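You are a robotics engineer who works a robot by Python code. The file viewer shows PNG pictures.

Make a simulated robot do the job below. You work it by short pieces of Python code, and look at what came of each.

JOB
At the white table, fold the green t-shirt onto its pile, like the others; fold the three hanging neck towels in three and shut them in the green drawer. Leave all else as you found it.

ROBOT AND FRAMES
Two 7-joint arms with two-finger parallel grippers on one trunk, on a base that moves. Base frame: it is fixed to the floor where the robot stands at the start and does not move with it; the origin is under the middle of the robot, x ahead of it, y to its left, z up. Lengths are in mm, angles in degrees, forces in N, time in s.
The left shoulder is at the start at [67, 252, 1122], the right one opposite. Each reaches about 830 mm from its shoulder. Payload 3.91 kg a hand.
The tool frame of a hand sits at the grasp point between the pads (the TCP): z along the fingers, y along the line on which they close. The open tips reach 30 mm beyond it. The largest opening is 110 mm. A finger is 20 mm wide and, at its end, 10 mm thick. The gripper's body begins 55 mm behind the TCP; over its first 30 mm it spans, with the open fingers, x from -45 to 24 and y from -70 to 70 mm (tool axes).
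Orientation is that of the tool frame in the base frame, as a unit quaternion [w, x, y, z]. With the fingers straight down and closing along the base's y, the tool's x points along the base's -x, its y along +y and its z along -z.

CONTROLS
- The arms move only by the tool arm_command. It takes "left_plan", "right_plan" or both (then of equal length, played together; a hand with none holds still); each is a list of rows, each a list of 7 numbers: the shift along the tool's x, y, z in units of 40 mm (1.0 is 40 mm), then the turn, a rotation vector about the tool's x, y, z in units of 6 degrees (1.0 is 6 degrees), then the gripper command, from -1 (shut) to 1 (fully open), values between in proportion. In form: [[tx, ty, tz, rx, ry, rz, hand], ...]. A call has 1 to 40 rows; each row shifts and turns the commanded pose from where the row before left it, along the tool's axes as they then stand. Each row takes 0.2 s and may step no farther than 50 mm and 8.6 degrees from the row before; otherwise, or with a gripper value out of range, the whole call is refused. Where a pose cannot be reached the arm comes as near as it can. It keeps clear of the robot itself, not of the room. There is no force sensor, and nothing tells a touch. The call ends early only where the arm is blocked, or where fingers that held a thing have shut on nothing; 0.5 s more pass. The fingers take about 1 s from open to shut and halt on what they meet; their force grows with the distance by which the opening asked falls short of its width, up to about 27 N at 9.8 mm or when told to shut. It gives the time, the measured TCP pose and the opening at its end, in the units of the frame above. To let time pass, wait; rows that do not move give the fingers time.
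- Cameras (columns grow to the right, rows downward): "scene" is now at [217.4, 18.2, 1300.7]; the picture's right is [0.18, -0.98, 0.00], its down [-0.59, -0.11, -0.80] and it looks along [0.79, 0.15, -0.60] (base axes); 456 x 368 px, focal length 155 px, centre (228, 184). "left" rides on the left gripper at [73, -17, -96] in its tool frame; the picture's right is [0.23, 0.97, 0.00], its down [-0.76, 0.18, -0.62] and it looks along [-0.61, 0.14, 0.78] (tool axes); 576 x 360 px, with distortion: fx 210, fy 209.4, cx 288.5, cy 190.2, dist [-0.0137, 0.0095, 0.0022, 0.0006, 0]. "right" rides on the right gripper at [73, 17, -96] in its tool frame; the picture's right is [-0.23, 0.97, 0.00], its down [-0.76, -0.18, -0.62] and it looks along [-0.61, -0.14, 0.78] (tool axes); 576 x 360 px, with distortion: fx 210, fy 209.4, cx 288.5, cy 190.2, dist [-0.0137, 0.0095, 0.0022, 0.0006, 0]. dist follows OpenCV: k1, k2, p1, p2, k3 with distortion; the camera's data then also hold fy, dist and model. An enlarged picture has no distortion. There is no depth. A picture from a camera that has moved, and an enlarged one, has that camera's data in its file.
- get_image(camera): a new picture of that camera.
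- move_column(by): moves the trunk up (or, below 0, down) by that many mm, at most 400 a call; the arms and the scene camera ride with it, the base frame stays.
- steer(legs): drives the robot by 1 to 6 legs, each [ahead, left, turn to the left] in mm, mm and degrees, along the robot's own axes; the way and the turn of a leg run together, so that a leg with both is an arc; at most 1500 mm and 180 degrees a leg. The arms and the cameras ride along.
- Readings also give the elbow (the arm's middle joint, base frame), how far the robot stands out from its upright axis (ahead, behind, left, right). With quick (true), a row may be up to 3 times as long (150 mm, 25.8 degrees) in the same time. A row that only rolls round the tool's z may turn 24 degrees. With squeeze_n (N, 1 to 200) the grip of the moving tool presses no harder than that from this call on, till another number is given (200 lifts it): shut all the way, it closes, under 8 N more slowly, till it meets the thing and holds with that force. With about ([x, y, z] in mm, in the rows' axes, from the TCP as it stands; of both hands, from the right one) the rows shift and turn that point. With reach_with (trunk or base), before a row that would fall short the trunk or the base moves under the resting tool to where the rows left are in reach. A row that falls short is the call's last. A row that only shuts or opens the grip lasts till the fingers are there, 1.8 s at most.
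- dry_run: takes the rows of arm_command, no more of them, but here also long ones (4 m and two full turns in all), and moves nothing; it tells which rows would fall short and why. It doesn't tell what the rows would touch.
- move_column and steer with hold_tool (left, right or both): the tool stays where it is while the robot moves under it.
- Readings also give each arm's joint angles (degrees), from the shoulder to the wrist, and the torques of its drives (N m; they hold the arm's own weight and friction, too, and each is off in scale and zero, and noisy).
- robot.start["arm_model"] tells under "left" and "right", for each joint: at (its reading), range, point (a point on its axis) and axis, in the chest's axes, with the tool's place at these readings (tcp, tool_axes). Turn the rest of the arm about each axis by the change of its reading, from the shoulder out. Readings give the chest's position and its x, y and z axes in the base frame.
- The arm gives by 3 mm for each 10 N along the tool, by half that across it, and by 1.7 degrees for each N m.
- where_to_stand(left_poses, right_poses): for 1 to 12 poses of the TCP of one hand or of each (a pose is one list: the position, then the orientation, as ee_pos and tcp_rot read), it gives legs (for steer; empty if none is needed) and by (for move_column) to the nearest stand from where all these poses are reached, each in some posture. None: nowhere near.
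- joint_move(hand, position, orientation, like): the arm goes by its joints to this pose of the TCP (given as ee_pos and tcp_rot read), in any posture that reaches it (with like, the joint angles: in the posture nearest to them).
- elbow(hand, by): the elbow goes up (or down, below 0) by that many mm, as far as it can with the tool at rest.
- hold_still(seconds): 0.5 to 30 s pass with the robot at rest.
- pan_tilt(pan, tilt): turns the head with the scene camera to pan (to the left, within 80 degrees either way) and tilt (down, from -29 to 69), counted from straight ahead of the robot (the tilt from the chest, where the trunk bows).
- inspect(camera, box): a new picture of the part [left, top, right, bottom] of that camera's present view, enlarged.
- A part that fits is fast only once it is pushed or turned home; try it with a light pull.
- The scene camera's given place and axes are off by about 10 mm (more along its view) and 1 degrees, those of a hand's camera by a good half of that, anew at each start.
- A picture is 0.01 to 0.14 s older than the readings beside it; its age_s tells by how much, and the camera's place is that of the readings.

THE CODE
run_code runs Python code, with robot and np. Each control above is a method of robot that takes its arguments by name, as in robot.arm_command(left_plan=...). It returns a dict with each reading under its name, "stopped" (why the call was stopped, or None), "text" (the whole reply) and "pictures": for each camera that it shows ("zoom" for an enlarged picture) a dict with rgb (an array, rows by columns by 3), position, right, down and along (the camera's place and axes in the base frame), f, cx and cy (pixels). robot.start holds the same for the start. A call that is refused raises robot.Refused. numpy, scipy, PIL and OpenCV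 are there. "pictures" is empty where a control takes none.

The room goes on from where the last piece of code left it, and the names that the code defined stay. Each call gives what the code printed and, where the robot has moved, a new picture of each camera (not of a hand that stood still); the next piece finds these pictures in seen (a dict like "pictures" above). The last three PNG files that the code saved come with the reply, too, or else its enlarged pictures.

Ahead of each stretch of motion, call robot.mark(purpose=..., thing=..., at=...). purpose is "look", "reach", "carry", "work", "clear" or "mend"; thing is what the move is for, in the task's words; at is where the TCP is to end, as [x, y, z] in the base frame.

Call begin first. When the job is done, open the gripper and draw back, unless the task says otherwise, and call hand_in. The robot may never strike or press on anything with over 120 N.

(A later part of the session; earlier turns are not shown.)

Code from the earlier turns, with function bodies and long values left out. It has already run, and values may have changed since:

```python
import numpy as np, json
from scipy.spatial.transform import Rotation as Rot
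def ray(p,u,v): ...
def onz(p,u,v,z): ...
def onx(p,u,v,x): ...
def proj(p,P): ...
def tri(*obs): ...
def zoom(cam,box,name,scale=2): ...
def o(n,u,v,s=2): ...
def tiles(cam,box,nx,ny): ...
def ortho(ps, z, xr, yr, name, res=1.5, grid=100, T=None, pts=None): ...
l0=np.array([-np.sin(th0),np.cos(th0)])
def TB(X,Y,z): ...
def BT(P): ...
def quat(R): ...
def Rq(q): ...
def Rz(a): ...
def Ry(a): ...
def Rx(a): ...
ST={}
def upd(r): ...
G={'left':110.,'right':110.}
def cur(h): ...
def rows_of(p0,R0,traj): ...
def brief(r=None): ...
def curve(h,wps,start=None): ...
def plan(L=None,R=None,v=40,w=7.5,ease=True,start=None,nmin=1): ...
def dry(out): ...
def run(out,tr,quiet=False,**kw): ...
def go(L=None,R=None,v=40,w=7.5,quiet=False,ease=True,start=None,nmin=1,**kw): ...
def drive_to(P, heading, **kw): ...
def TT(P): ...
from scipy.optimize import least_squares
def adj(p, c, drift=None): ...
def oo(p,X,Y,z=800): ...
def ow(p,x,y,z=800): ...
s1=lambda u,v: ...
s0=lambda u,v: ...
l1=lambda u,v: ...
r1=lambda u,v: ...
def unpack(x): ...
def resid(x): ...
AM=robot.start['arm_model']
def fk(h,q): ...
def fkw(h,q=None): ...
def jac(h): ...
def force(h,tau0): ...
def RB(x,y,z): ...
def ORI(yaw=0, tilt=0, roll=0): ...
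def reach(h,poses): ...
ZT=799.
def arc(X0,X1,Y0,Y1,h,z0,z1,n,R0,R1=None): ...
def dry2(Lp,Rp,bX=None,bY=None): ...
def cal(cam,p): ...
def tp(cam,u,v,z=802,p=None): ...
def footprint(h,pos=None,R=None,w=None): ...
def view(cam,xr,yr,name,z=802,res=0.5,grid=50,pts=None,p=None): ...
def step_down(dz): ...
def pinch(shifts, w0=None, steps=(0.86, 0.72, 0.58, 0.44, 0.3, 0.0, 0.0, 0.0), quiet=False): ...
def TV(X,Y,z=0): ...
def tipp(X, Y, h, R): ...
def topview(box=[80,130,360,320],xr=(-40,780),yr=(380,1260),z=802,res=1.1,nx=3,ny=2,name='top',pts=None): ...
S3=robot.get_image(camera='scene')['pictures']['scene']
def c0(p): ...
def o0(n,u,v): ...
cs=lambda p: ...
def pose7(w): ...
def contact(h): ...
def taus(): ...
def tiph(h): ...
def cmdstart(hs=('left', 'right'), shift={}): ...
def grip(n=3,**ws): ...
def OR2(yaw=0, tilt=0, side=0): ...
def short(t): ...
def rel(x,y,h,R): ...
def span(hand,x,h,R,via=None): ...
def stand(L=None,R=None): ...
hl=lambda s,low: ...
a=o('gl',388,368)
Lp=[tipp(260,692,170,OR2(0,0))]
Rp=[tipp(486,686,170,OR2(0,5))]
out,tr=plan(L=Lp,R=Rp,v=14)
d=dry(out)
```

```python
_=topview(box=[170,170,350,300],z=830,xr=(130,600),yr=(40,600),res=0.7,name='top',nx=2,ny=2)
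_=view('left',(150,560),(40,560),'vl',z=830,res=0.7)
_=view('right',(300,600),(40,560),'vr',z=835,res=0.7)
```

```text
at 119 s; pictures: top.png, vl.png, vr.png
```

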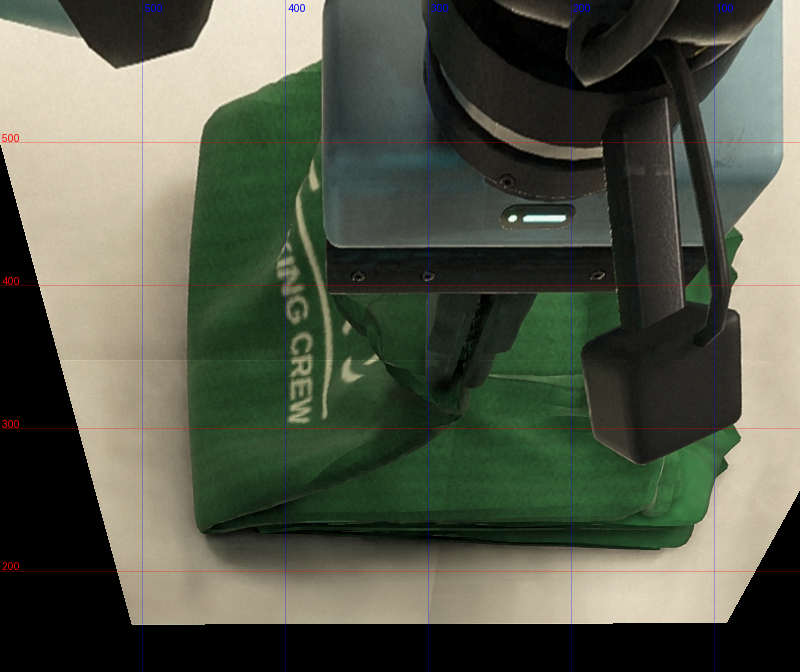

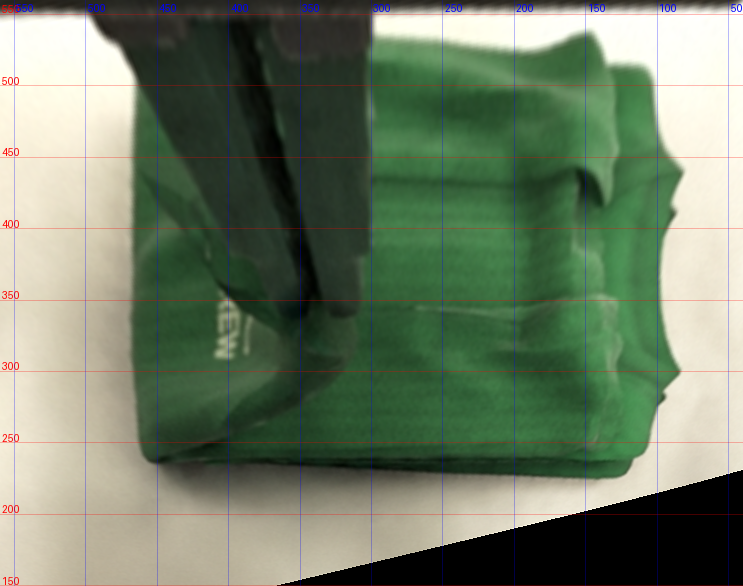

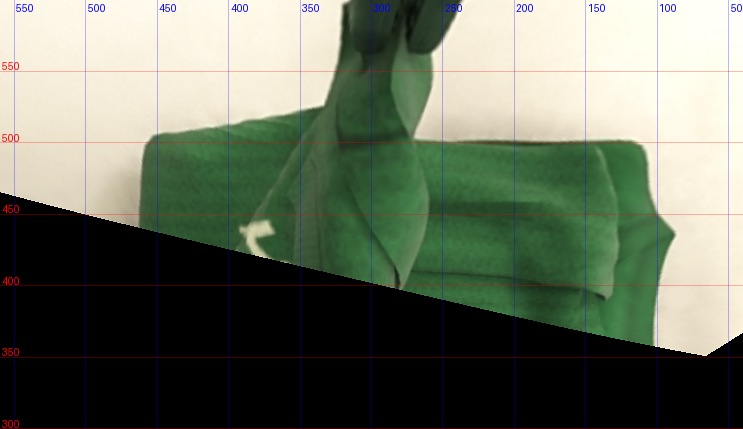

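```python
Lp=[tipp(257,232,138,OR2(0,0,-6)),tipp(254,158,74,OR2(0,0,-14))]
Rp=[tipp(488,230,138,OR2(0,3,8)),tipp(488,156,74,OR2(0,3,15))]
out,tr=plan(L=Lp,R=Rp,v=24); d=dry(out); print(d)
if 'every row' in d:
    run(out,tr)
    _=view('left',(150,560),(40,560),'vl',z=845,res=0.7)
    _=view('right',(300,600),(40,560),'vr',z=845,res=0.7)
```

```text
every row is in reach
left err [-0.7  1.6 -0.1] ang 0.3
right err [0.3 1.7 0.3] ang 0.3
left [1025.6   55.7  902. ] w 3.8 q [112.9 -12.9 -92.1  86.2 -97.3  75.  -80.6] tau [11.7 -1.9  6.   1.2  0.3 -0.5 -0.1] elb [1005.   409.1 1096. ]
right [1259.5   64.4  902.2] w 4.1 q [106.7  40.7 -79.   81.7  90.9 -80.5  39.6] tau [18.1  3.2  7.6  0.4  0.1  0.5  0.1] elb [1021.9 -188.  1077.1]
t 121.2 base [641.6, 222.9, 6.1] chest [689.6, 225.1, 1133.6] stopped None
at 122 s; pictures: scene, right, left, vl.png, vr.png
```

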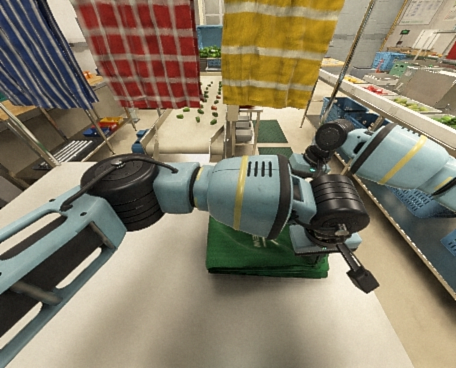

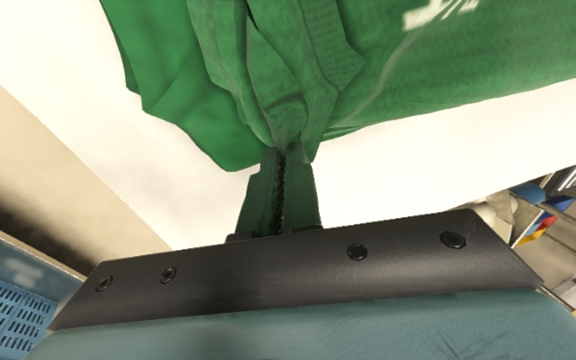

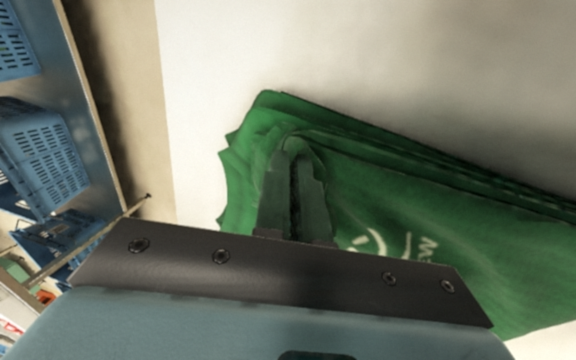

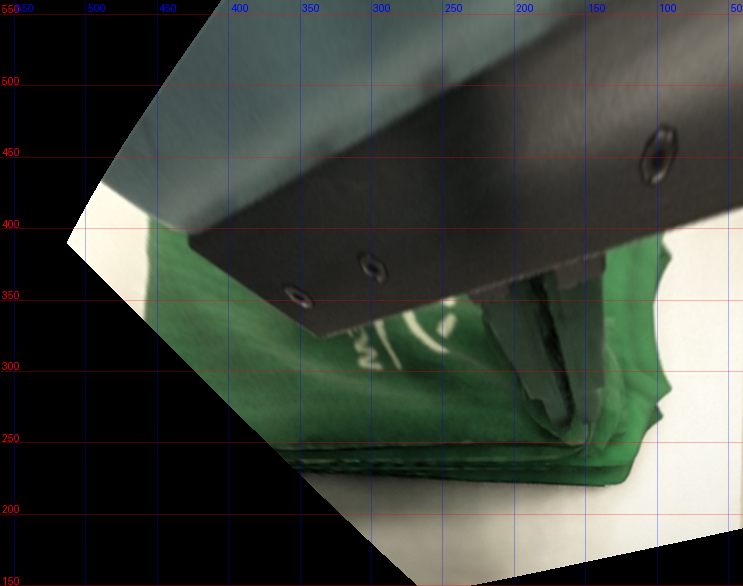

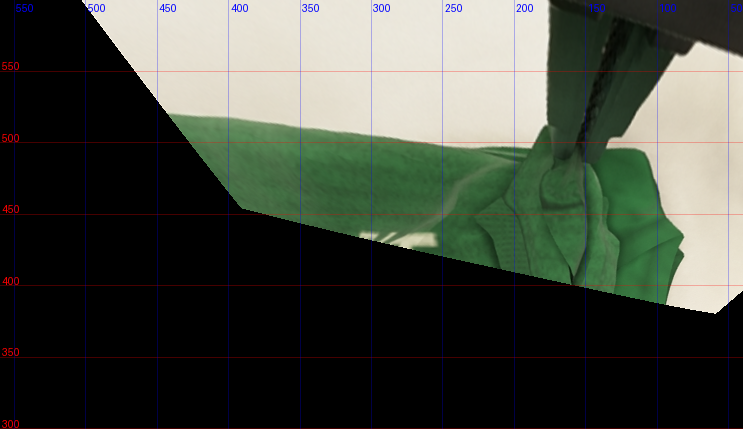

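```python
print('crease',tp('scene',207,268,835),tp('scene',208,230,845))
robot.mark(purpose='clear',thing='green t-shirt',at=list(map(float,TB(285,280,960))))
go(L=[tipp(254,150,76,OR2(0,0,-18))+(30,)],R=[tipp(488,148,76,OR2(0,3,12))+(30,)],v=6,ease=False,quiet=True,nmin=2)
Lp=[tipp(256,160,112,OR2(0,0,-18))+(34,),tipp(275,330,135,OR2(0,0,-5))+(24,)]
Rp=[tipp(488,150,112,OR2(0,3,8))+(34,),tipp(475,245,135,OR2(0,3,0))+(24,)]
out,tr=plan(L=Lp,R=Rp,v=32); d=dry(out); print(d)
if 'every row' in d:
    run(out,tr)
    _=view('left',(150,560),(40,560),'vl',z=855,res=0.7)
    _=view('right',(300,600),(40,560),'vr',z=855,res=0.7)
    zoom('scene',[230,180,350,290],'a')
```

```text
crease [238.6 426.8 835. ] [341.4 433.  845. ]
every row is in reach
left err [ 1.   0.3 -0.8] ang 0.3
right err [ 0.6 -0.5  0.3] ang 0.3
left [1029.8  223.1  963.1] w 23.8 q [120.6  11.1 -87.9 108.5 -86.9  86.6 -82.4] tau [12.4 -0.4  5.8 -0.4 -0.2 -0.  -0.1] elb [1005.2  548.  1141.9]
right [1236.3  157.   964.3] w 23.2 q [117.   24.7 -83.5  81.2  85.7 -94.7  56. ] tau [19.2  1.7  8.1 -0.5  0.2  0.1 -0.1] elb [1060.1 -100.2 1123. ]
t 124.9 base [641.6, 222.8, 6.1] chest [689.4, 224.4, 1133.8] stopped None
at 125 s; pictures: scene, right, left, vl.png, vr.png, a.png
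```

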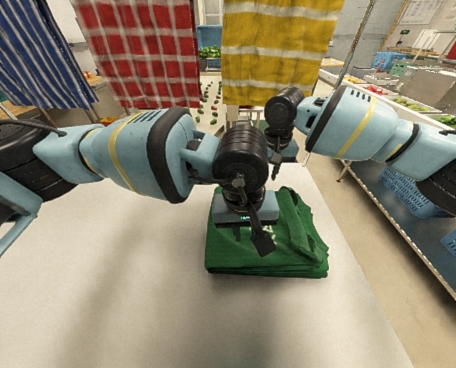

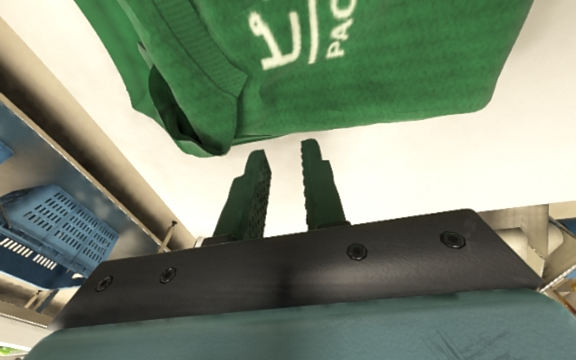

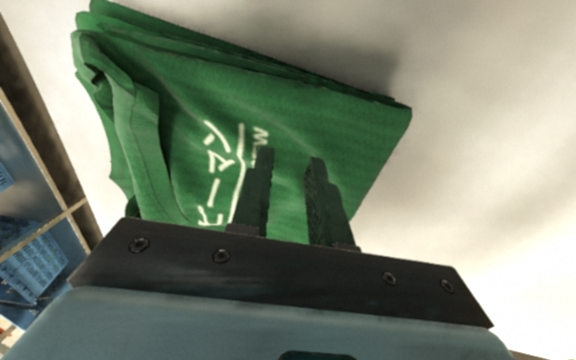

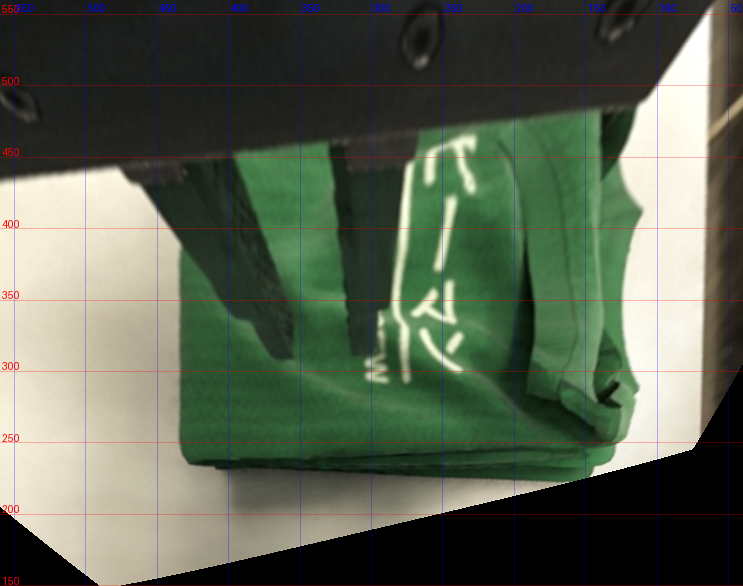

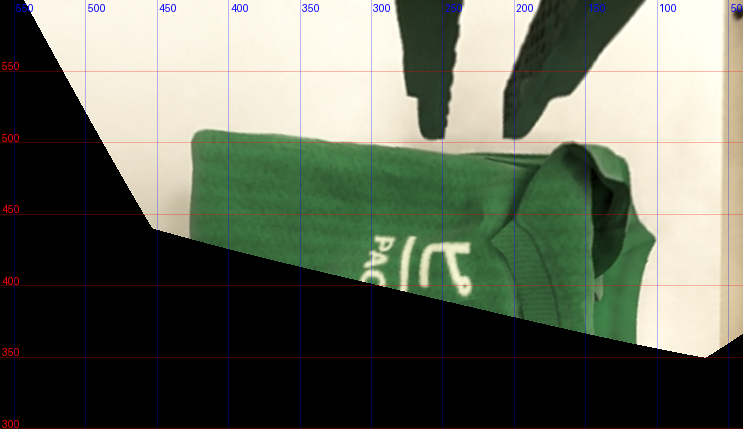

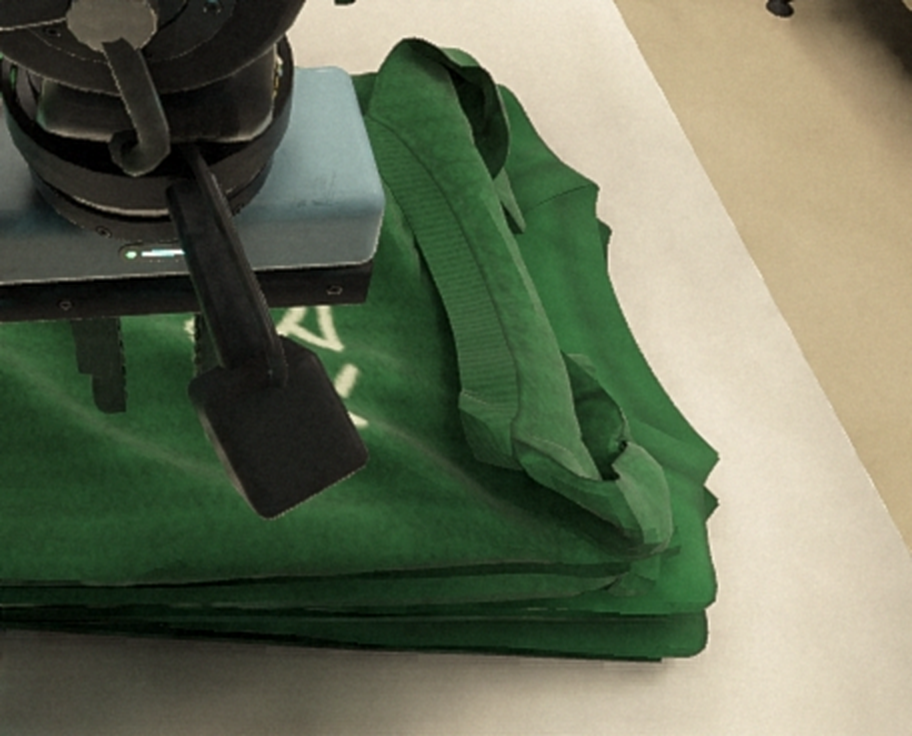

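```python
zoom('left',[60,10,300,235],'gl');zoom('right',[130,0,380,170],'gr')
for k in('left','right','scene'): print(k,BT(cal(k,seen[k])['position']))
```

```text
left [ 205.1  323.7 1063.1]
right [ 397.1  261.8 1054.5]
scene [ 108.7  367.1 1276.3]
at 125 s; pictures: gl.png, gr.png
```

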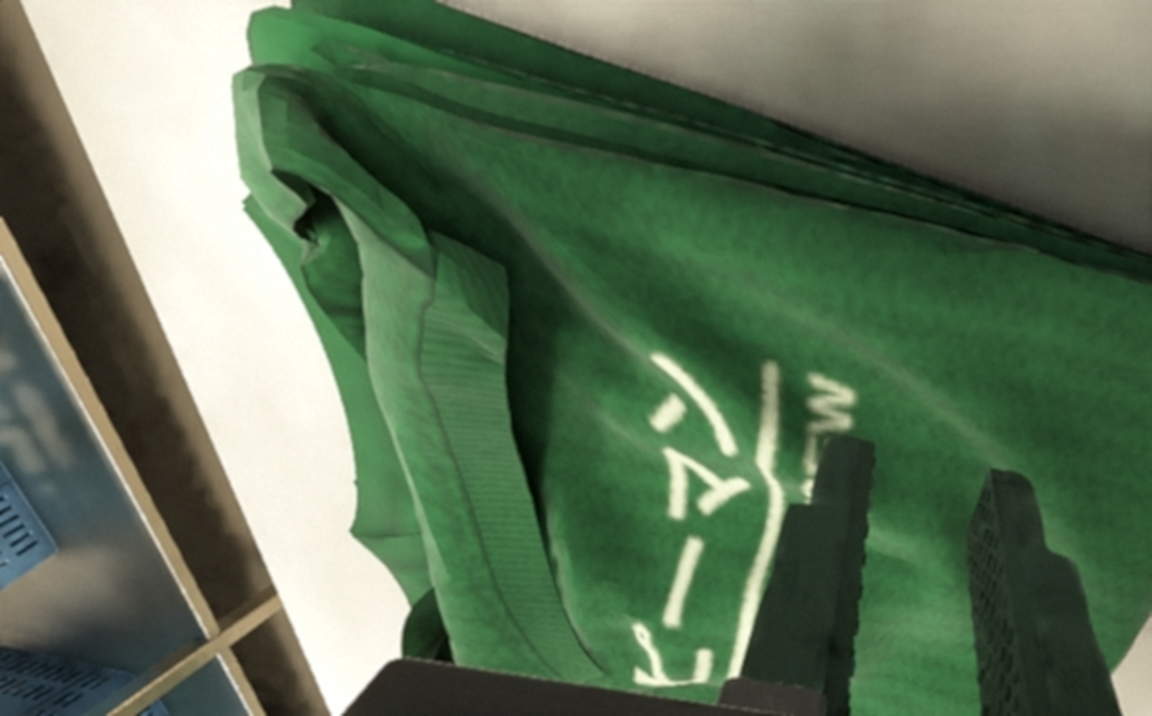

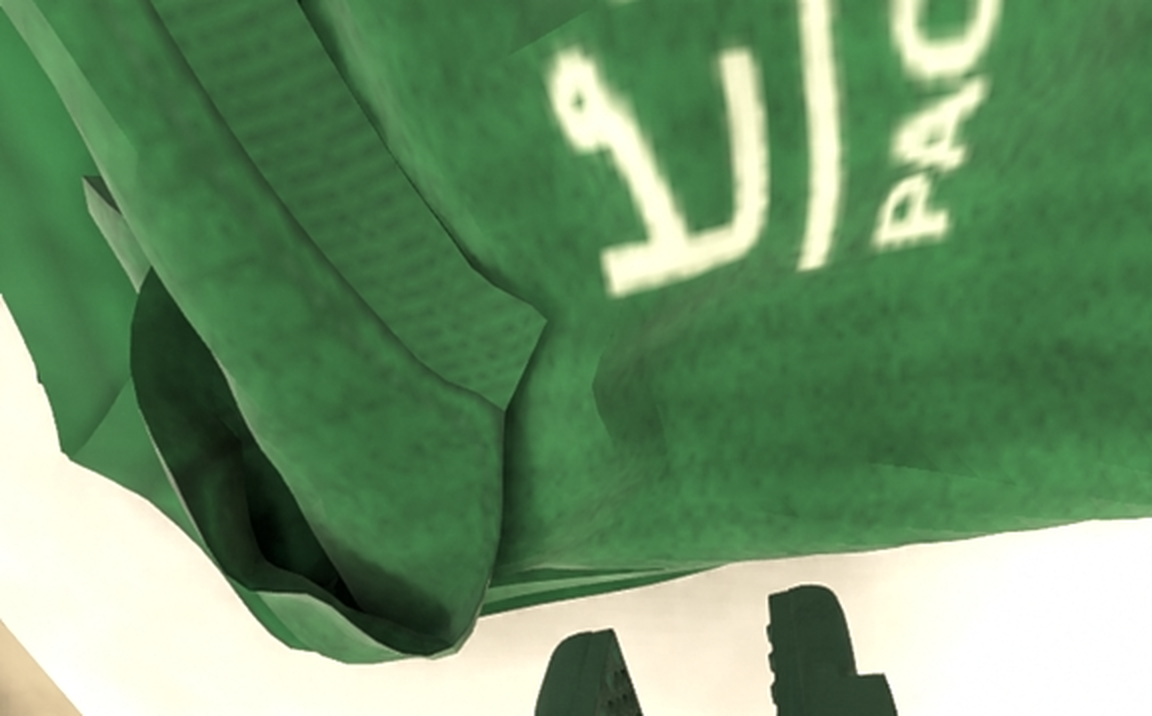

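```python
def oc(cam,n,u,v): a=o(n,u,v); return (cal(cam,a[0]),a[1],a[2])
def T3(*ob): X,e=tri(*ob); return BT(X)-[0,0,ZT],e
print('pi corner',T3(oc('left','gl',637,683),oc('right','gr',611,293)))
print('pi foot end',T3(oc('left','gl',705,651),oc('right','gr',735,52)))
print('pi ring',T3(oc('left','gl',641,630),oc('right','gr',572,95)))
print('n tip',T3(oc('left','gl',654,356),oc('scene','a',366,424)))
print('n dash',T3(oc('left','gl',657,427),oc('scene','a',353,368)))
print('collar near corner',T3(oc('left','gl',503,360),oc('scene','a',461,396)))
print('collar near seam',T3(oc('left','gl',432,275),oc('scene','a',516,440)))
print('collar far seam',T3(oc('right','gr',505,411),oc('scene','a',367,117)))
print('pile far tip',T3(oc('right','gr',65,455),oc('scene','a',599,186),oc('left','gl',351,530)))
print('pile near tip',T3(oc('scene','a',719,458),oc('left','gl',244,205)))
print('roll far',T3(oc('right','gr',440,655),oc('scene','a',405,40)))
```

```text
pi corner (array([425.9, 239.6,  87. ]), [3.4, 3.4])
pi foot end (array([400.3, 266.2,  84.9]), [2.9, 2.9])
pi ring (array([399.4, 240.6,  83.1]), [2.7, 2.7])
n tip (array([300.3, 235.9,  51.6]), [2.5, 2.5])
n dash (array([313.5, 244.6,  74.2]), [2.8, 2.8])
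collar near corner (array([295.4, 208.4,  89. ]), [3.1, 3.1])
collar near seam (array([279.2, 189.7,  84.4]), [2.3, 2.3])
collar far seam (array([440.7, 209.7,  79.9]), [0.5, 0.5])
pile far tip (array([438.7,  78.5,  26.4]), [0.9, 2.0, 2.8])
pile near tip (array([303.2,  68.1,  10.2]), [2.8, 2.8])
roll far (array([479.4, 183.8,  95.9]), [2.1, 2.1])
at 125 s; pictures: none, as the robot has not moved
```

```python
robot.mark(purpose='work',thing='green t-shirt: smooth the collar out',at=list(map(float,TB(290,80,885))))
La=[tipp(288,238,78,OR2(0,12,-14))+(0,)]
Ra=[tipp(446,234,88,OR2(0,-6,0))+(0,)]
Lb=[tipp(288,200,74,OR2(0,12,-20)),tipp(286,150,70,OR2(0,12,-28)),tipp(285,105,60,OR2(0,12,-36)),tipp(285,75,56,OR2(0,12,-42)),tipp(285,100,120,OR2(0,10,-40))]
Rb=[tipp(446,200,80,OR2(0,-6,0)),tipp(448,150,72,OR2(0,-6,0)),tipp(450,105,60,OR2(0,-6,0)),tipp(450,70,53,OR2(0,-6,0)),tipp(450,55,115,OR2(0,-6,0))]
print(short(dry2(La+Lb,Ra+Rb)))
```

```text
OK
at 125 s; pictures: scene
```

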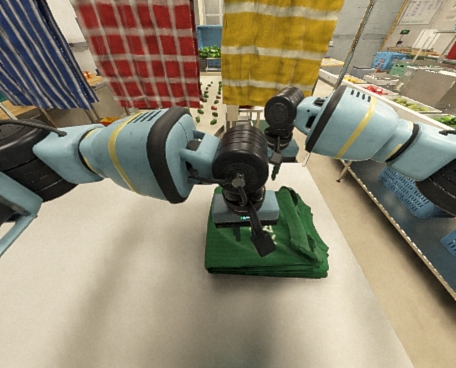

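```python
out,tr=plan(L=[tipp(284,268,108,OR2(0,8,-10))+(8,)]+La,R=[tipp(455,240,115,OR2(0,-3,0))+(8,)]+Ra,v=25); d=dry(out); print(d)
if 'every row' in d:
    run(out,tr,quiet=True)
    out,tr=plan(L=Lb,R=Rb,v=18,w=5); d=dry(out); print(d)
    if 'every row' in d:
        run(out,tr,quiet=True)
        robot.mark(purpose='clear',thing='green t-shirt',at=list(map(float,TB(280,560,990))))
        out,tr=plan(L=[tipp(280,300,160,OR2(0,5,-18)),tipp(280,560,160,OR2(0,0,0))],R=[tipp(430,50,150,OR2(0,-3,0)),tipp(400,40,160,OR2(0,0,0))],v=40); d=dry(out); print(d)
        if 'every row' in d: run(out,tr)
        _=topview(box=[190,170,360,300],z=850,xr=(130,600),yr=(0,560),res=0.7,name='top',nx=2,ny=2)
        zoom('scene',[195,170,355,295],'a')
```

```text
every row is in reach
every row is in reach
every row is in reach
left err [ 0.3  0.5 -1.4] ang 0.3
right err [-0.2  0.5  0.1] ang 0.3
left [1009.2  449.8  987.6] w 0.0 q [ 123.5   49.2  -86.1  128.1  -82.    93.9 -100.9] tau [10.5 -1.5  5.1 -0.6 -0.1 -0.  -0. ] elb [ 891.1  733.9 1151. ]
right [1185.   -53.8  989.1] w 0.0 q [118.2  57.6 -81.3 100.8  91.8 -98.9  43.4] tau [14.1  1.4  7.7 -0.5  0.3  0.  -0.1] elb [ 966.2 -265.  1131.2]
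t 133.4 base [641.6, 222.8, 6.1] chest [689.4, 224.6, 1134.8] stopped None
at 133 s; pictures: scene, right, left, top.png, a.png
```

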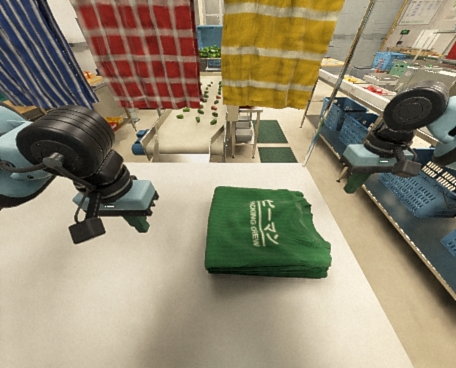

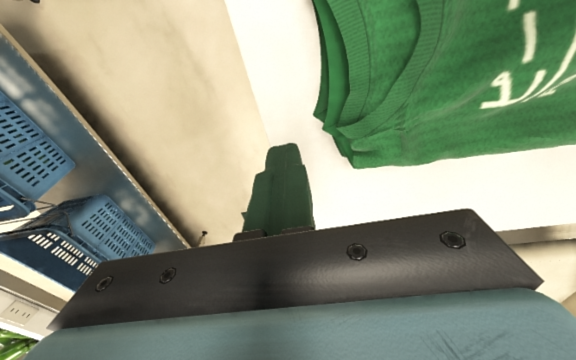

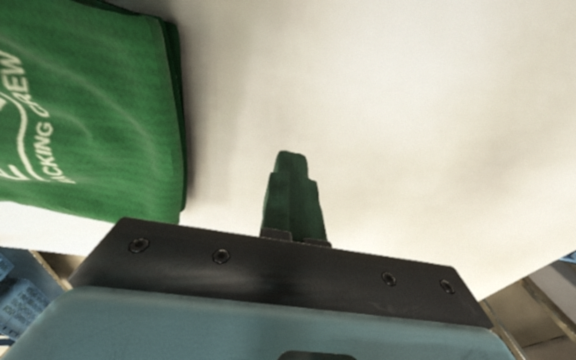

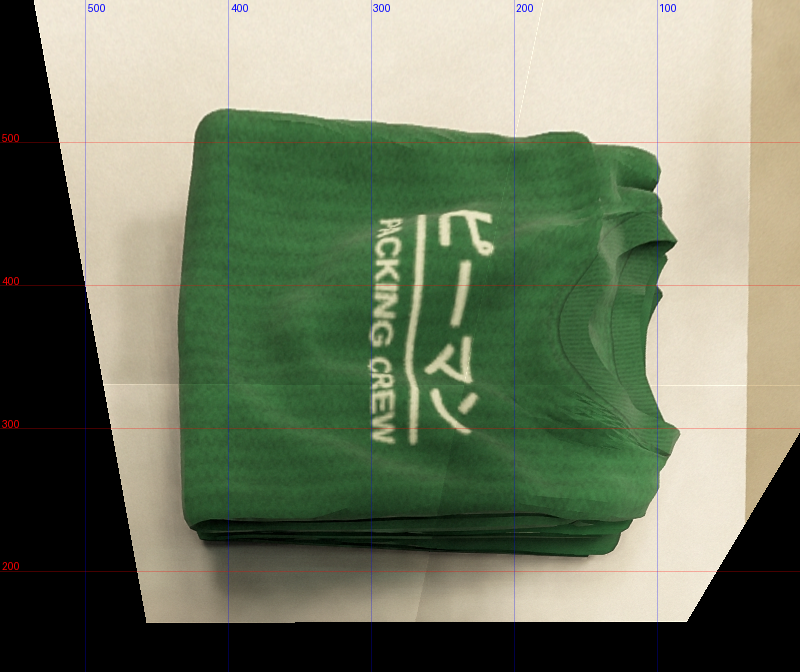

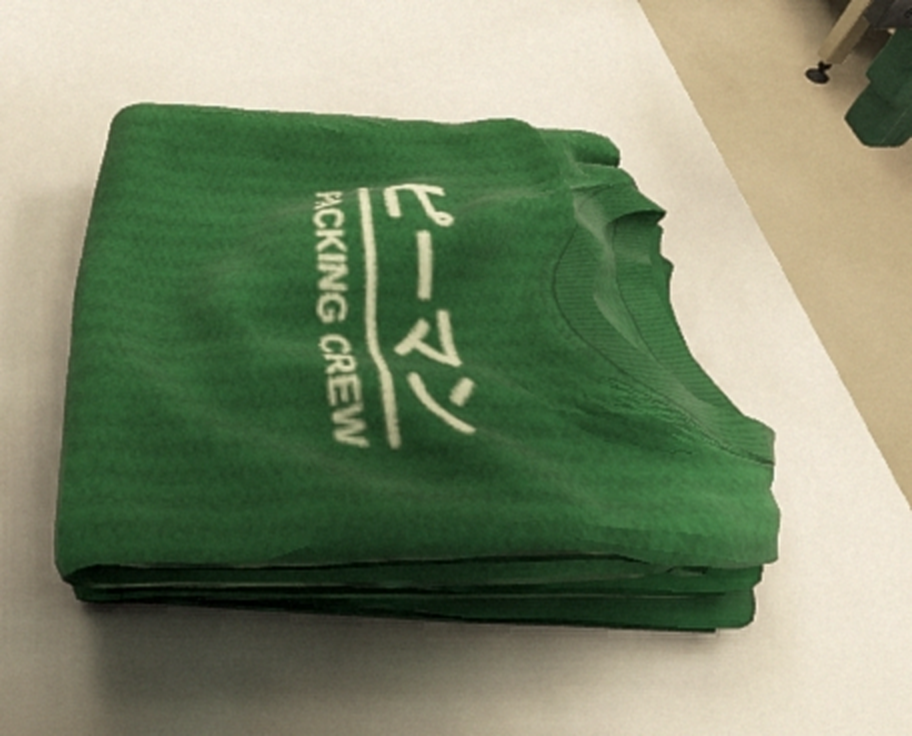

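```python
zoom('left',[0,0,220,240],'gl');zoom('right',[290,0,576,190],'gr')
```

```text
at 133 s; pictures: gl.png, gr.png
```

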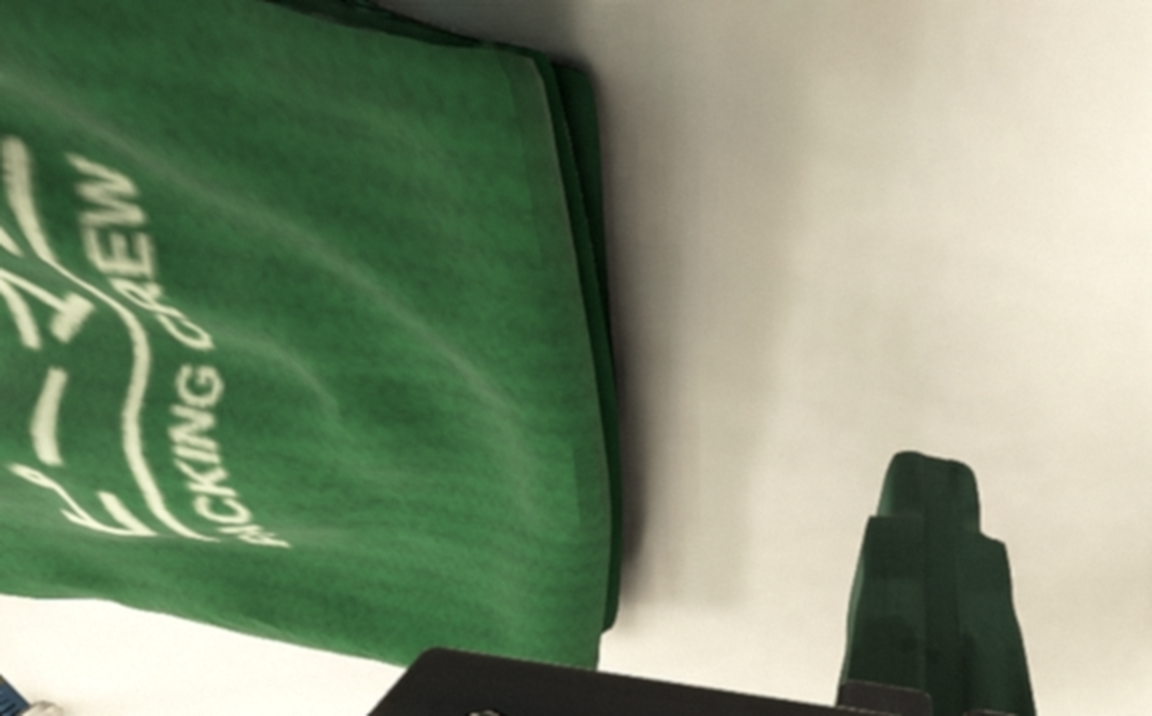

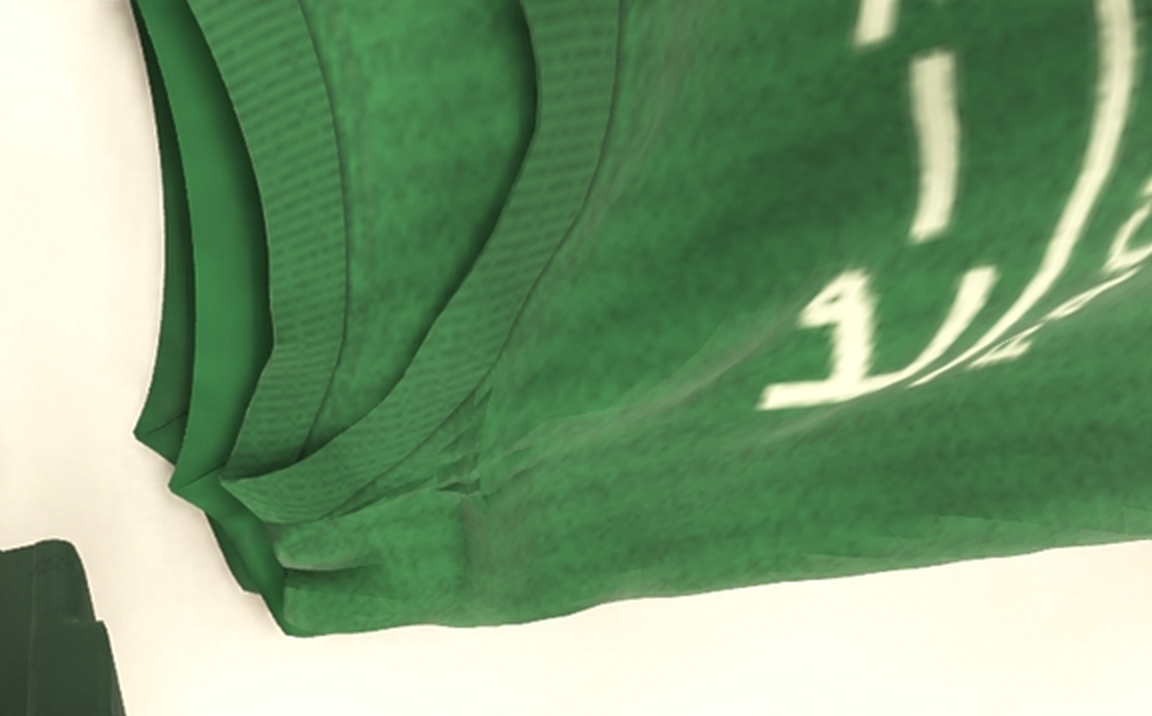

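```python
print('pi corner',T3(oc('left','gl',66,514),oc('right','gr',762,400),oc('scene','a',442,187)))
print('pi foot',T3(oc('left','gl',102,496),oc('right','gr',984,270),oc('scene','a',397,218)))
print('bar far end',T3(oc('left','gl',50,462),oc('right','gr',928,238),oc('scene','a',424,235)))
print('bar near end',T3(oc('left','gl',57,372),oc('right','gr',931,56),oc('scene','a',425,299)))
print('line near end',T3(oc('left','gl',15,141),oc('scene','a',395,447)))
print('W',T3(oc('left','gl',68,159),oc('scene','a',367,442)))
print('collar tip',T3(oc('right','gr',219,479),oc('scene','a',666,211)))
print('shoulder',T3(oc('right','gr',286,633),oc('scene','a',610,139)))
print('near left',T3(oc('left','gl',533,56),oc('scene','a',58,565)))
```

```text
pi corner (array([432.3, 223.8,  71.5]), [0.3, 1.4, 1.7])
pi foot (array([407.4, 256.2,  79.7]), [2.0, 0.7, 1.3])
bar far end (array([397.3, 242.5,  77.8]), [1.2, 0.1, 1.3])
bar near end (array([366.6, 244.3,  60.6]), [2.0, 1.6, 0.4])
line near end (array([287.8, 272.5,  57.2]), [0.8, 0.8])
W (array([289.8, 285.7,  57.4]), [0.4, 0.4])
collar tip (array([430. ,  86.5,  51.5]), [1.4, 1.4])
shoulder (array([487. , 102.7,  54.6]), [0.3, 0.3])
near left (array([232.6, 429.8,  56.1]), [2.5, 2.5])
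at 133 s; pictures: none, as the robot has not moved
```

```python
robot.mark(purpose='work',thing='green t-shirt: pat it flat on its pile',at=list(map(float,TB(408,258,880))))
go(R=[tipp(408,200,135,OR2(0,0,0))+(44,),tipp(408,256,95,OR2(0,0,0))+(48,)],v=38,quiet=True)
tau0=taus()
go(R=[tipp(408,258,50,OR2(0,0,0))],v=14,quiet=True); print(tiph('right'),force('right',tau0['right']))
robot.mark(purpose='clear',thing='green t-shirt',at=list(map(float,TB(400,80,990))))
go(R=[tipp(408,255,105,OR2(0,0,0)),tipp(400,60,165,OR2(0,0,0))],v=35,quiet=True)
zoom('scene',[195,170,355,295],'a');zoom('right',[290,0,576,190],'gr')
zoom('scene',[210,20,335,120],'ty')
```

```text
[408.5 257.3  51.1] [-0.1  0.7  1.9]
at 139 s; pictures: scene, right, a.png, gr.png, ty.png
```

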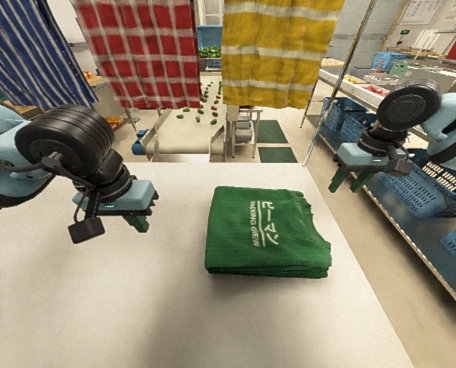

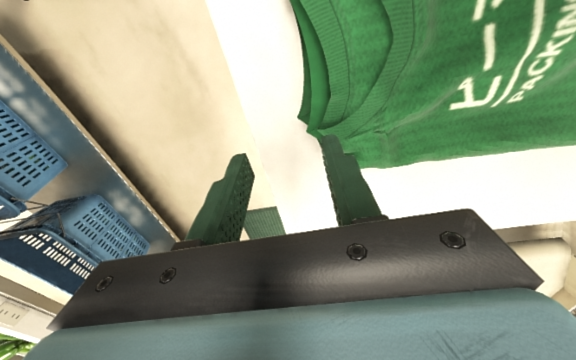

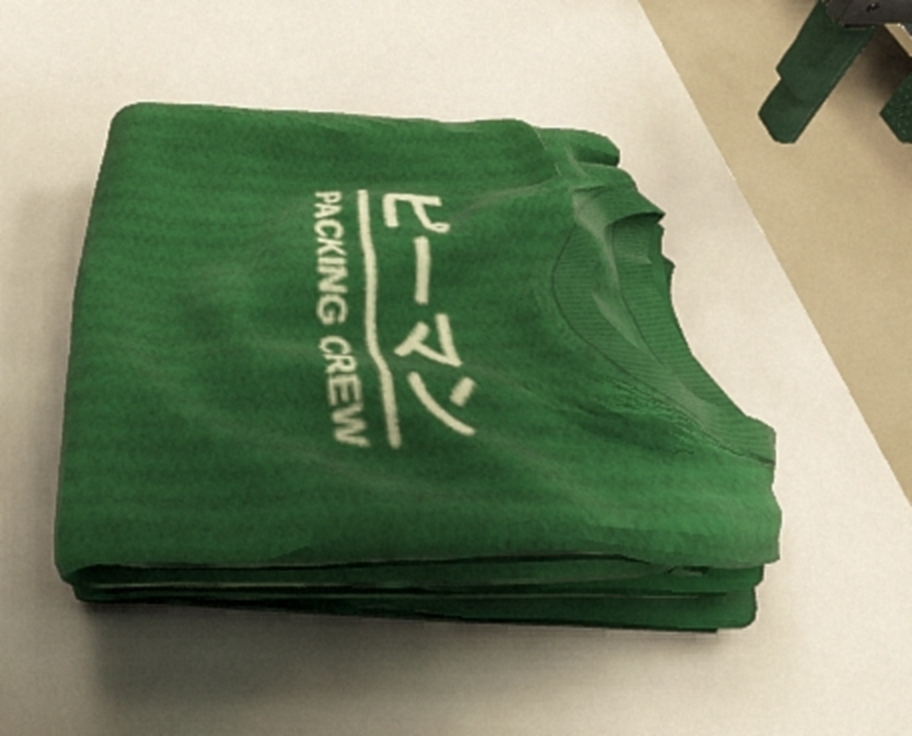

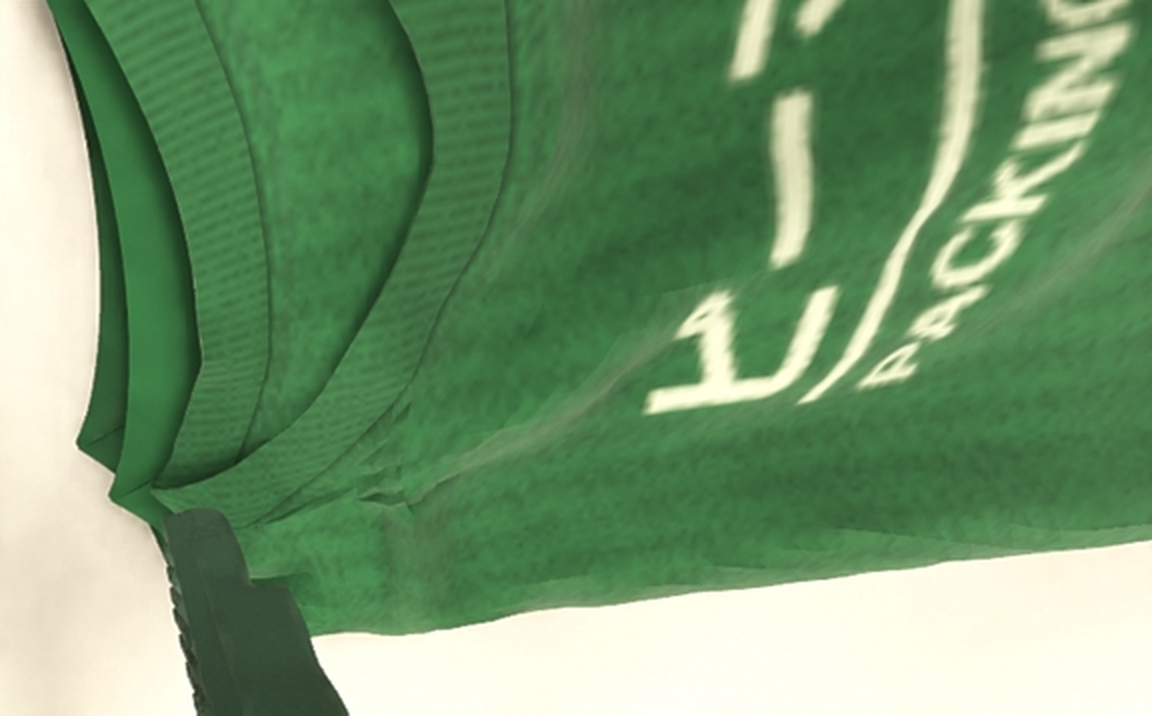

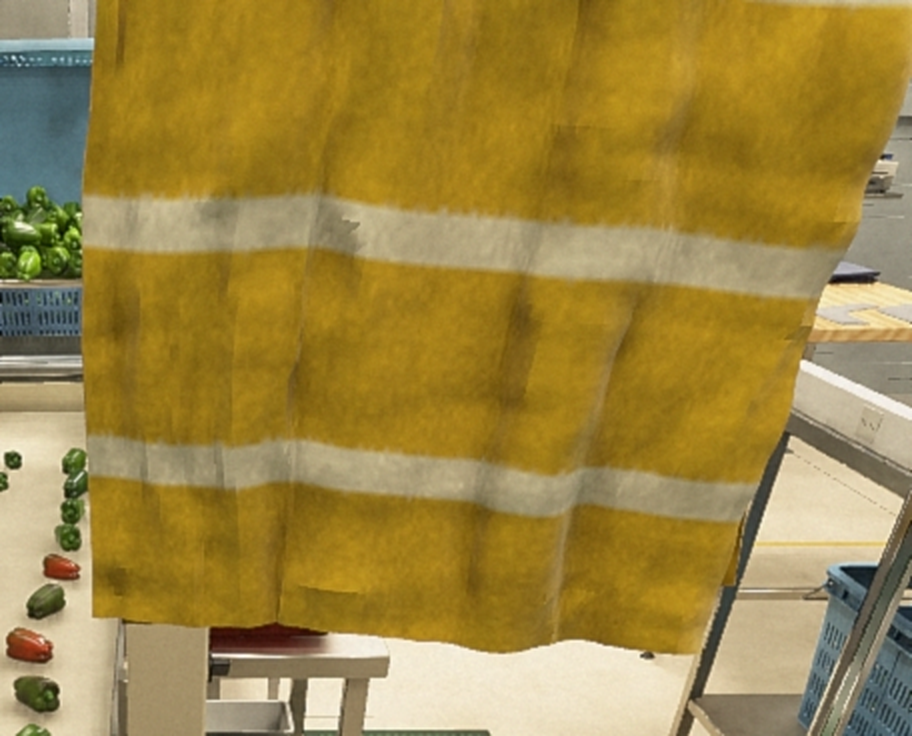

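```python
print('pi foot',T3(oc('right','gr',826,290),oc('scene','a',397,222)))
def TZ(*ob): X,e=tri(*ob); return BT(X),e
print('front L',TZ(o0('tw3',297,424),oc('scene','ty',93,616),(cs(S3),324,96)))
print('front R',TZ(o0('tw3',568,441),oc('scene','ty',697,655),(cs(S3),397,101)))
print('back R',TZ(o0('tw3',583,415),oc('scene','ty',735,585)))
print('stripe L low',TZ(o0('tw3',295,347),oc('scene','ty',88,436)))
print('stripe L mid',TZ(o0('tw3',291,257),oc('scene','ty',84,195)))
def GR(h,tilt,swing=0):
    # closing in the vertical fore-aft plane, camera on the inner side; swing>0 leans the fingers toward +Y about the closing axis
    R=OR2(90 if h=='left' else -90,tilt,0)
    ax=R[:,1]; a=Rot.from_rotvec(ax*np.radians(swing)).as_matrix()
    if swing and ((a@R)[:,2]@np.r_[l0,0])*swing<0: a=a.T
    return a@R
def tcp(X,Y,z,R): return (TB(X,Y,z),R)
for tl in(125,135,145):
  for sw in(0,-15,-25):
    print(tl,sw,stand(L=[tcp(682,368,1090,GR('left',tl,sw))],R=[tcp(682,115,1085,GR('right',tl,0))]))
```

```text
pi foot (array([407.1, 254.2,  71.6]), [1.3, 1.3])
front L (array([ 686.1,  390.4, 1089.9]), [1.1, 1.7, 0.9])
front R (array([ 685. ,   97.5, 1071.8]), [2.3, 0.9, 2.6])
back R (array([ 699.9,   82.6, 1097.7]), [0.9, 0.9])
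stripe L low (array([ 697. ,  390.4, 1161.1]), [0.9, 0.9])
stripe L mid (array([ 680.8,  388.1, 1240.8]), [1.3, 1.3])
125 0 (array([-109.9,  375.2]), -0.2, -200.0)
125 -15 (array([ 413.3, -151.6]), 59.8, 0.0)
125 -25 (array([-109.9,  375.2]), -0.2, -300.0)
135 0 (array([ 338.3, -151.3]), 59.8, -100.0)
135 -15 (array([-109.9,  375.2]), -0.2, -200.0)
135 -25 (array([-109.9,  375.2]), -0.2, -300.0)
145 0 (array([ 413.3, -151.6]), 59.8, 0.0)
145 -15 (array([-109.9,  375.2]), -0.2, -300.0)
145 -25 (array([-109.9,  375.2]), -0.2, -300.0)
at 139 s; pictures: scene
```

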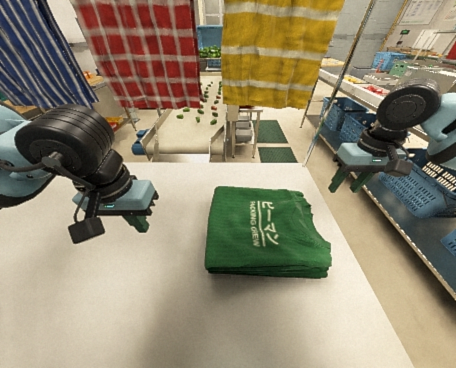

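```python
def xf(w,bX,bY,dh):
    x,y,a=ST['robot x, y, heading']; Rr=Rz(a-(6.3+dh)); 
    return (Rr@(w[0]-TB(bX,bY,0))+[x,y,0],Rr@w[1])
def dry3(Lp,Rp,bX,bY,dh=0,pre={}):
    kw={}
    for h,pp in(('left',Lp),('right',Rp)):
        if pp: kw[h+'_plan']=rows_of(*cur(h),[(w[0],w[1],60) for w in pre.get(h,[])]+[xf(w,bX,bY,dh)+(60,) for w in pp])
    return robot.dry_run(**kw)['text']
for bX,bY,dh in((-110,375,0),(-88,365,0),(-88,365,-8),(-95,360,-14)):
  for tl in(115,125,135,145):
    Lp=[tcp(400,420,1010,GR('left',40,0)),tcp(560,380,1020,GR('left',90,0)),tcp(676,368,1082,GR('left',tl,-10))]
    Rp=[tcp(450,100,1010,GR('right',40,0)),tcp(560,110,1020,GR('right',90,0)),tcp(676,118,1068,GR('right',tl,0))]
    print(bX,bY,dh,tl,'L',short(dry3(Lp,None,bX,bY,dh))[27:130],'| R',short(dry3(None,Rp,bX,bY,dh))[27:130])
```

```text
-110 375 0 115 L  row 3 (row 3: joint 3, 5 at its end (1 is at the shoulder); short by 99.0 mm and 20.0 degrees; another | R 
-110 375 0 125 L  row 3 (row 3: joint 3, 5 at its end (1 is at the shoulder); short by 106.0 mm and 30.0 degrees; anothe | R 
-110 375 0 135 L  row 3 (row 3: joint 3, 5 at its end (1 is at the shoulder); short by 110.0 mm and 39.0 degrees; the la | R 
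-110 375 0 145 L  row 3 (row 3: joint 3, 5 at its end (1 is at the shoulder); short by 113.0 mm and 49.0 degrees; the la | R : row 3 (row 3: the arm is stretched; short by 4.0 mm and 1.0 degrees; the last pose is in reach with t
-88 365 0 115 L  row 3 (row 3: joint 3, 5 at its end (1 is at the shoulder); short by 99.0 mm and 20.0 degrees; another | R 
-88 365 0 125 L  row 3 (row 3: joint 3, 5 at its end (1 is at the shoulder); short by 106.0 mm and 30.0 degrees; anothe | R 
-88 365 0 135 L  row 3 (row 3: joint 3, 5 at its end (1 is at the shoulder); short by 110.0 mm and 39.0 degrees; anothe | R : row 3 (row 3: the arm would meet the robot's body; short by 49.0 mm and 17.0 degrees; another posture
-88 365 0 145 L  row 3 (row 3: joint 3, 5 at its end (1 is at the shoulder); short by 113.0 mm and 49.0 degrees; the la | R 
-88 365 -8 115 L  row 3 (row 3: joint 3, 5 at its end (1 is at the shoulder); short by 110.0 mm and 23.0 degrees; anothe | R 
-88 365 -8 125 L  row 3 (row 3: joint 3, 5 at its end (1 is at the shoulder); short by 114.0 mm and 32.0 degrees; anothe | R : row 3 (row 3: the arm would meet the robot's body; short by 23.0 mm and 6.0 degrees; another posture 
-88 365 -8 135 L  row 3 (row 3: joint 3, 5 at its end (1 is at the shoulder); short by 120.0 mm and 42.0 degrees; anothe | R : row 3 (row 3: the arm would meet the robot's body; short by 48.0 mm and 17.0 degrees; another posture
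-88 365 -8 145 L  row 3 (row 3: joint 3, 5 at its end (1 is at the shoulder); short by 121.0 mm and 52.0 degrees; anothe | R : row 3 (row 3: the arm would meet the robot's body; short by 70.0 mm and 31.0 degrees; the last pose i
-95 360 -14 115 L  row 3 (row 3: joint 3, 5 at its end (1 is at the shoulder); short by 126.0 mm and 26.0 degrees; anothe | R : row 3 (row 3: the arm would meet the robot's body; short by 26.0 mm and 5.0 degrees; another posture 
-95 360 -14 125 L  row 3 (row 3: joint 3, 5 at its end (1 is at the shoulder); short by 128.0 mm and 35.0 degrees; anothe | R : row 3 (row 3: the arm would meet the robot's body; short by 41.0 mm and 11.0 degrees; another posture
-95 360 -14 135 L  row 3 (row 3: joint 3, 5 at its end (1 is at the shoulder); short by 129.0 mm and 45.0 degrees; anothe | R : row 3 (row 3: the arm would meet the robot's body; short by 52.0 mm and 19.0 degrees; the last pose i
-95 360 -14 145 L  row 3 (row 3: joint 3, 5 at its end (1 is at the shoulder); short by 130.0 mm and 55.0 degrees; anothe | R : row 3 (row 3: the arm would meet the robot's body; short by 76.0 mm and 33.0 degrees; the last pose i
at 139 s; pictures: scene
```

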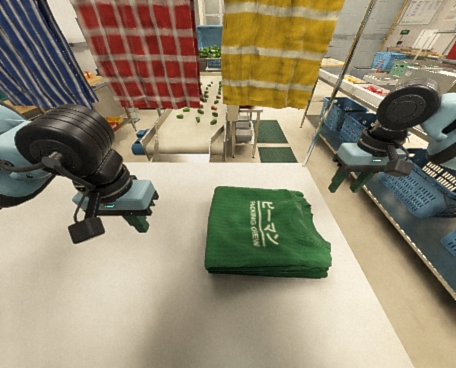

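```python
def edgegrip(h,Xc,Y,ze,tilt,sw=0,w=50,b=22,push=10,back=0):
    R=GR(h,tilt,sw); y=R[:,1]*(1 if R[2,1]<0 else -1)   # from upper to lower finger
    U=TB(Xc+push,Y,ze+b)
    return (U+y*w/2-R[:,2]*(30+back),R,w)
RNG={h:np.array(AM[h]['range']) for h in AM}
def ik(h,w,q0,base=None,reg=0.02,chest=None):
    if base: w=xf(w,*base)
    A=np.array(ST['chest axes']).T; c=np.array(ST['chest position'])
    p=A.T@(w[0]-c); R=A.T@w[1]; q0=np.array(q0,float)
    def f(q):
        a,B,_,_=fk(h,q); return np.r_[a-p,np.degrees(Rot.from_matrix(B@R.T).as_rotvec())*3,(q-q0)*reg]
    s=least_squares(f,np.clip(q0,RNG[h][:,0]+3,RNG[h][:,1]-3),bounds=(RNG[h][:,0]+2,RNG[h][:,1]-2))
    return s.x,round(float(np.linalg.norm(s.fun[:3])),1),round(float(np.linalg.norm(s.fun[3:6])/3),1)
qup=[100,10,-70,40,-70,-60,-30]
for base in((-110,375,0),(-86,368,0),(-86,368,-5),(-86,368,-9)):
  for tl in(125,135):
    print(base,tl,'L',*ik('left',edgegrip('left',686,368,1090,tl,-15),qup,base),'R',*ik('right',edgegrip('right',685,120,1072,tl,0),qup,base))
```

```text
(-110, 375, 0) 125 L [ 102.6   -4.3  -88.8   29.6  -81.2  -48.3 -122. ] 0.0 0.0 R [  99.6   25.6  -87.5   53.1  -71.9  -56.2 -124. ] 0.0 0.0
(-110, 375, 0) 135 L [ 102.   -12.5  -91.2   10.7  -92.   -54.2 -108.4] 12.4 3.7 R [  98.1   14.3  -85.9   29.5  -86.3  -63.7 -107.1] 0.0 0.0
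(-86, 368, 0) 125 L [ 103.     4.2  -91.7   47.6  -71.4  -52.  -133.5] 0.0 0.0 R [  99.7   29.8  -89.6   63.2  -67.5  -59.7 -129.9] 0.0 0.0
(-86, 368, 0) 135 L [ 100.9   -9.   -91.1   17.9  -90.8  -58.9 -112.5] 0.0 0.0 R [  96.3   21.8  -84.4   46.6  -83.1  -64.9 -117.6] 0.0 0.0
(-86, 368, -5) 125 L [ 104.2   14.1  -94.3   58.3  -65.1  -56.2 -139. ] 0.0 0.0 R [ 100.    20.1  -88.7   53.8  -71.4  -56.5 -125.7] 0.0 0.0
(-86, 368, -5) 135 L [  99.8    7.   -88.    41.3  -85.4  -59.4 -126.6] 0.0 0.0 R [  98.1    9.2  -86.5   30.9  -86.5  -63.7 -109.1] 0.0 0.0
(-86, 368, -9) 125 L [ 104.9   21.4  -95.8   65.5  -61.9  -59.2 -142. ] 0.0 0.0 R [ 100.1   11.5  -87.9   44.2  -75.9  -53.9 -120.6] 0.0 0.0
(-86, 368, -9) 135 L [  99.1   15.7  -87.3   51.3  -82.3  -60.6 -132.4] 0.0 0.0 R [ 99.4  -4.5 -88.9  10.7 -90.2 -61.7 -97.8] 3.8 1.2
at 139 s; pictures: none, as the robot has not moved
```

```python
robot.mark(purpose='reach',thing='yellow neck towel',at=list(map(float,TB(690,368,1073))))
t0=ST['t']; drive_to(TB(-88,375,0),0.6); print(ST['t']-t0,BT(ST['robot x, y, heading'][:2]))
zoom('scene',[195,20,320,120],'ty2')
preL=edgegrip('left',686,368,1090,132,-15,back=70); preR=edgegrip('right',685,120,1072,132,0,back=70)
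def jpath(h,w,qseed,n=6):
    q1,e,ea=ik(h,w,qseed); q0=np.array(ST[h+'_joint angles'])
    out=[]
    for s in np.linspace(0,1,n+1)[1:-1]:
        p,R,_,_=fkw(h,q0+(q1-q0)*s); u,_,vt=np.linalg.svd(R); out.append((p,u@vt,G[h]+(w[2]-G[h])*s))
    return out+[w],q1
Lp,qL=jpath('left',preL,[104,15,-95,60,-75,-58,-130]); Rp,qR=jpath('right',preR,[100,20,-88,55,-75,-58,-125])
print(qL,qR)
for a,b in zip(Lp,Rp): print(BT(a[0]),BT(b[0]))
out,tr=plan(L=Lp,R=Rp,v=40); print(len(out['left']),dry(out))
```

```text
leg [21.9  0.9] -5.5 -> [661.4, 222.7, 0.9] None
1.3000000000000114 [-90.2 372.9]
[  97.6   18.1  -95.1   64.   -74.9  -66.9 -138.9] [  93.5   21.   -89.8   55.6  -79.7  -68.2 -122.1]
[364.  419.5 976.8] [475.9 -38.2 965.9]
[427.5 341.  987.9] [544.9 -76.5 968.2]
[ 503.2  299.4 1007.8] [595.8 -85.6 990.7]
[ 575.9  299.5 1025.2] [ 628.7  -53.7 1017.3]
[ 626.8  335.8 1033.2] [ 643.2   18.9 1028.7]
[ 640.9  393.9 1028.8] [ 637.4  120.  1008.5]
35 every row is in reach
at 140 s; pictures: scene, right, left, ty2.png
```

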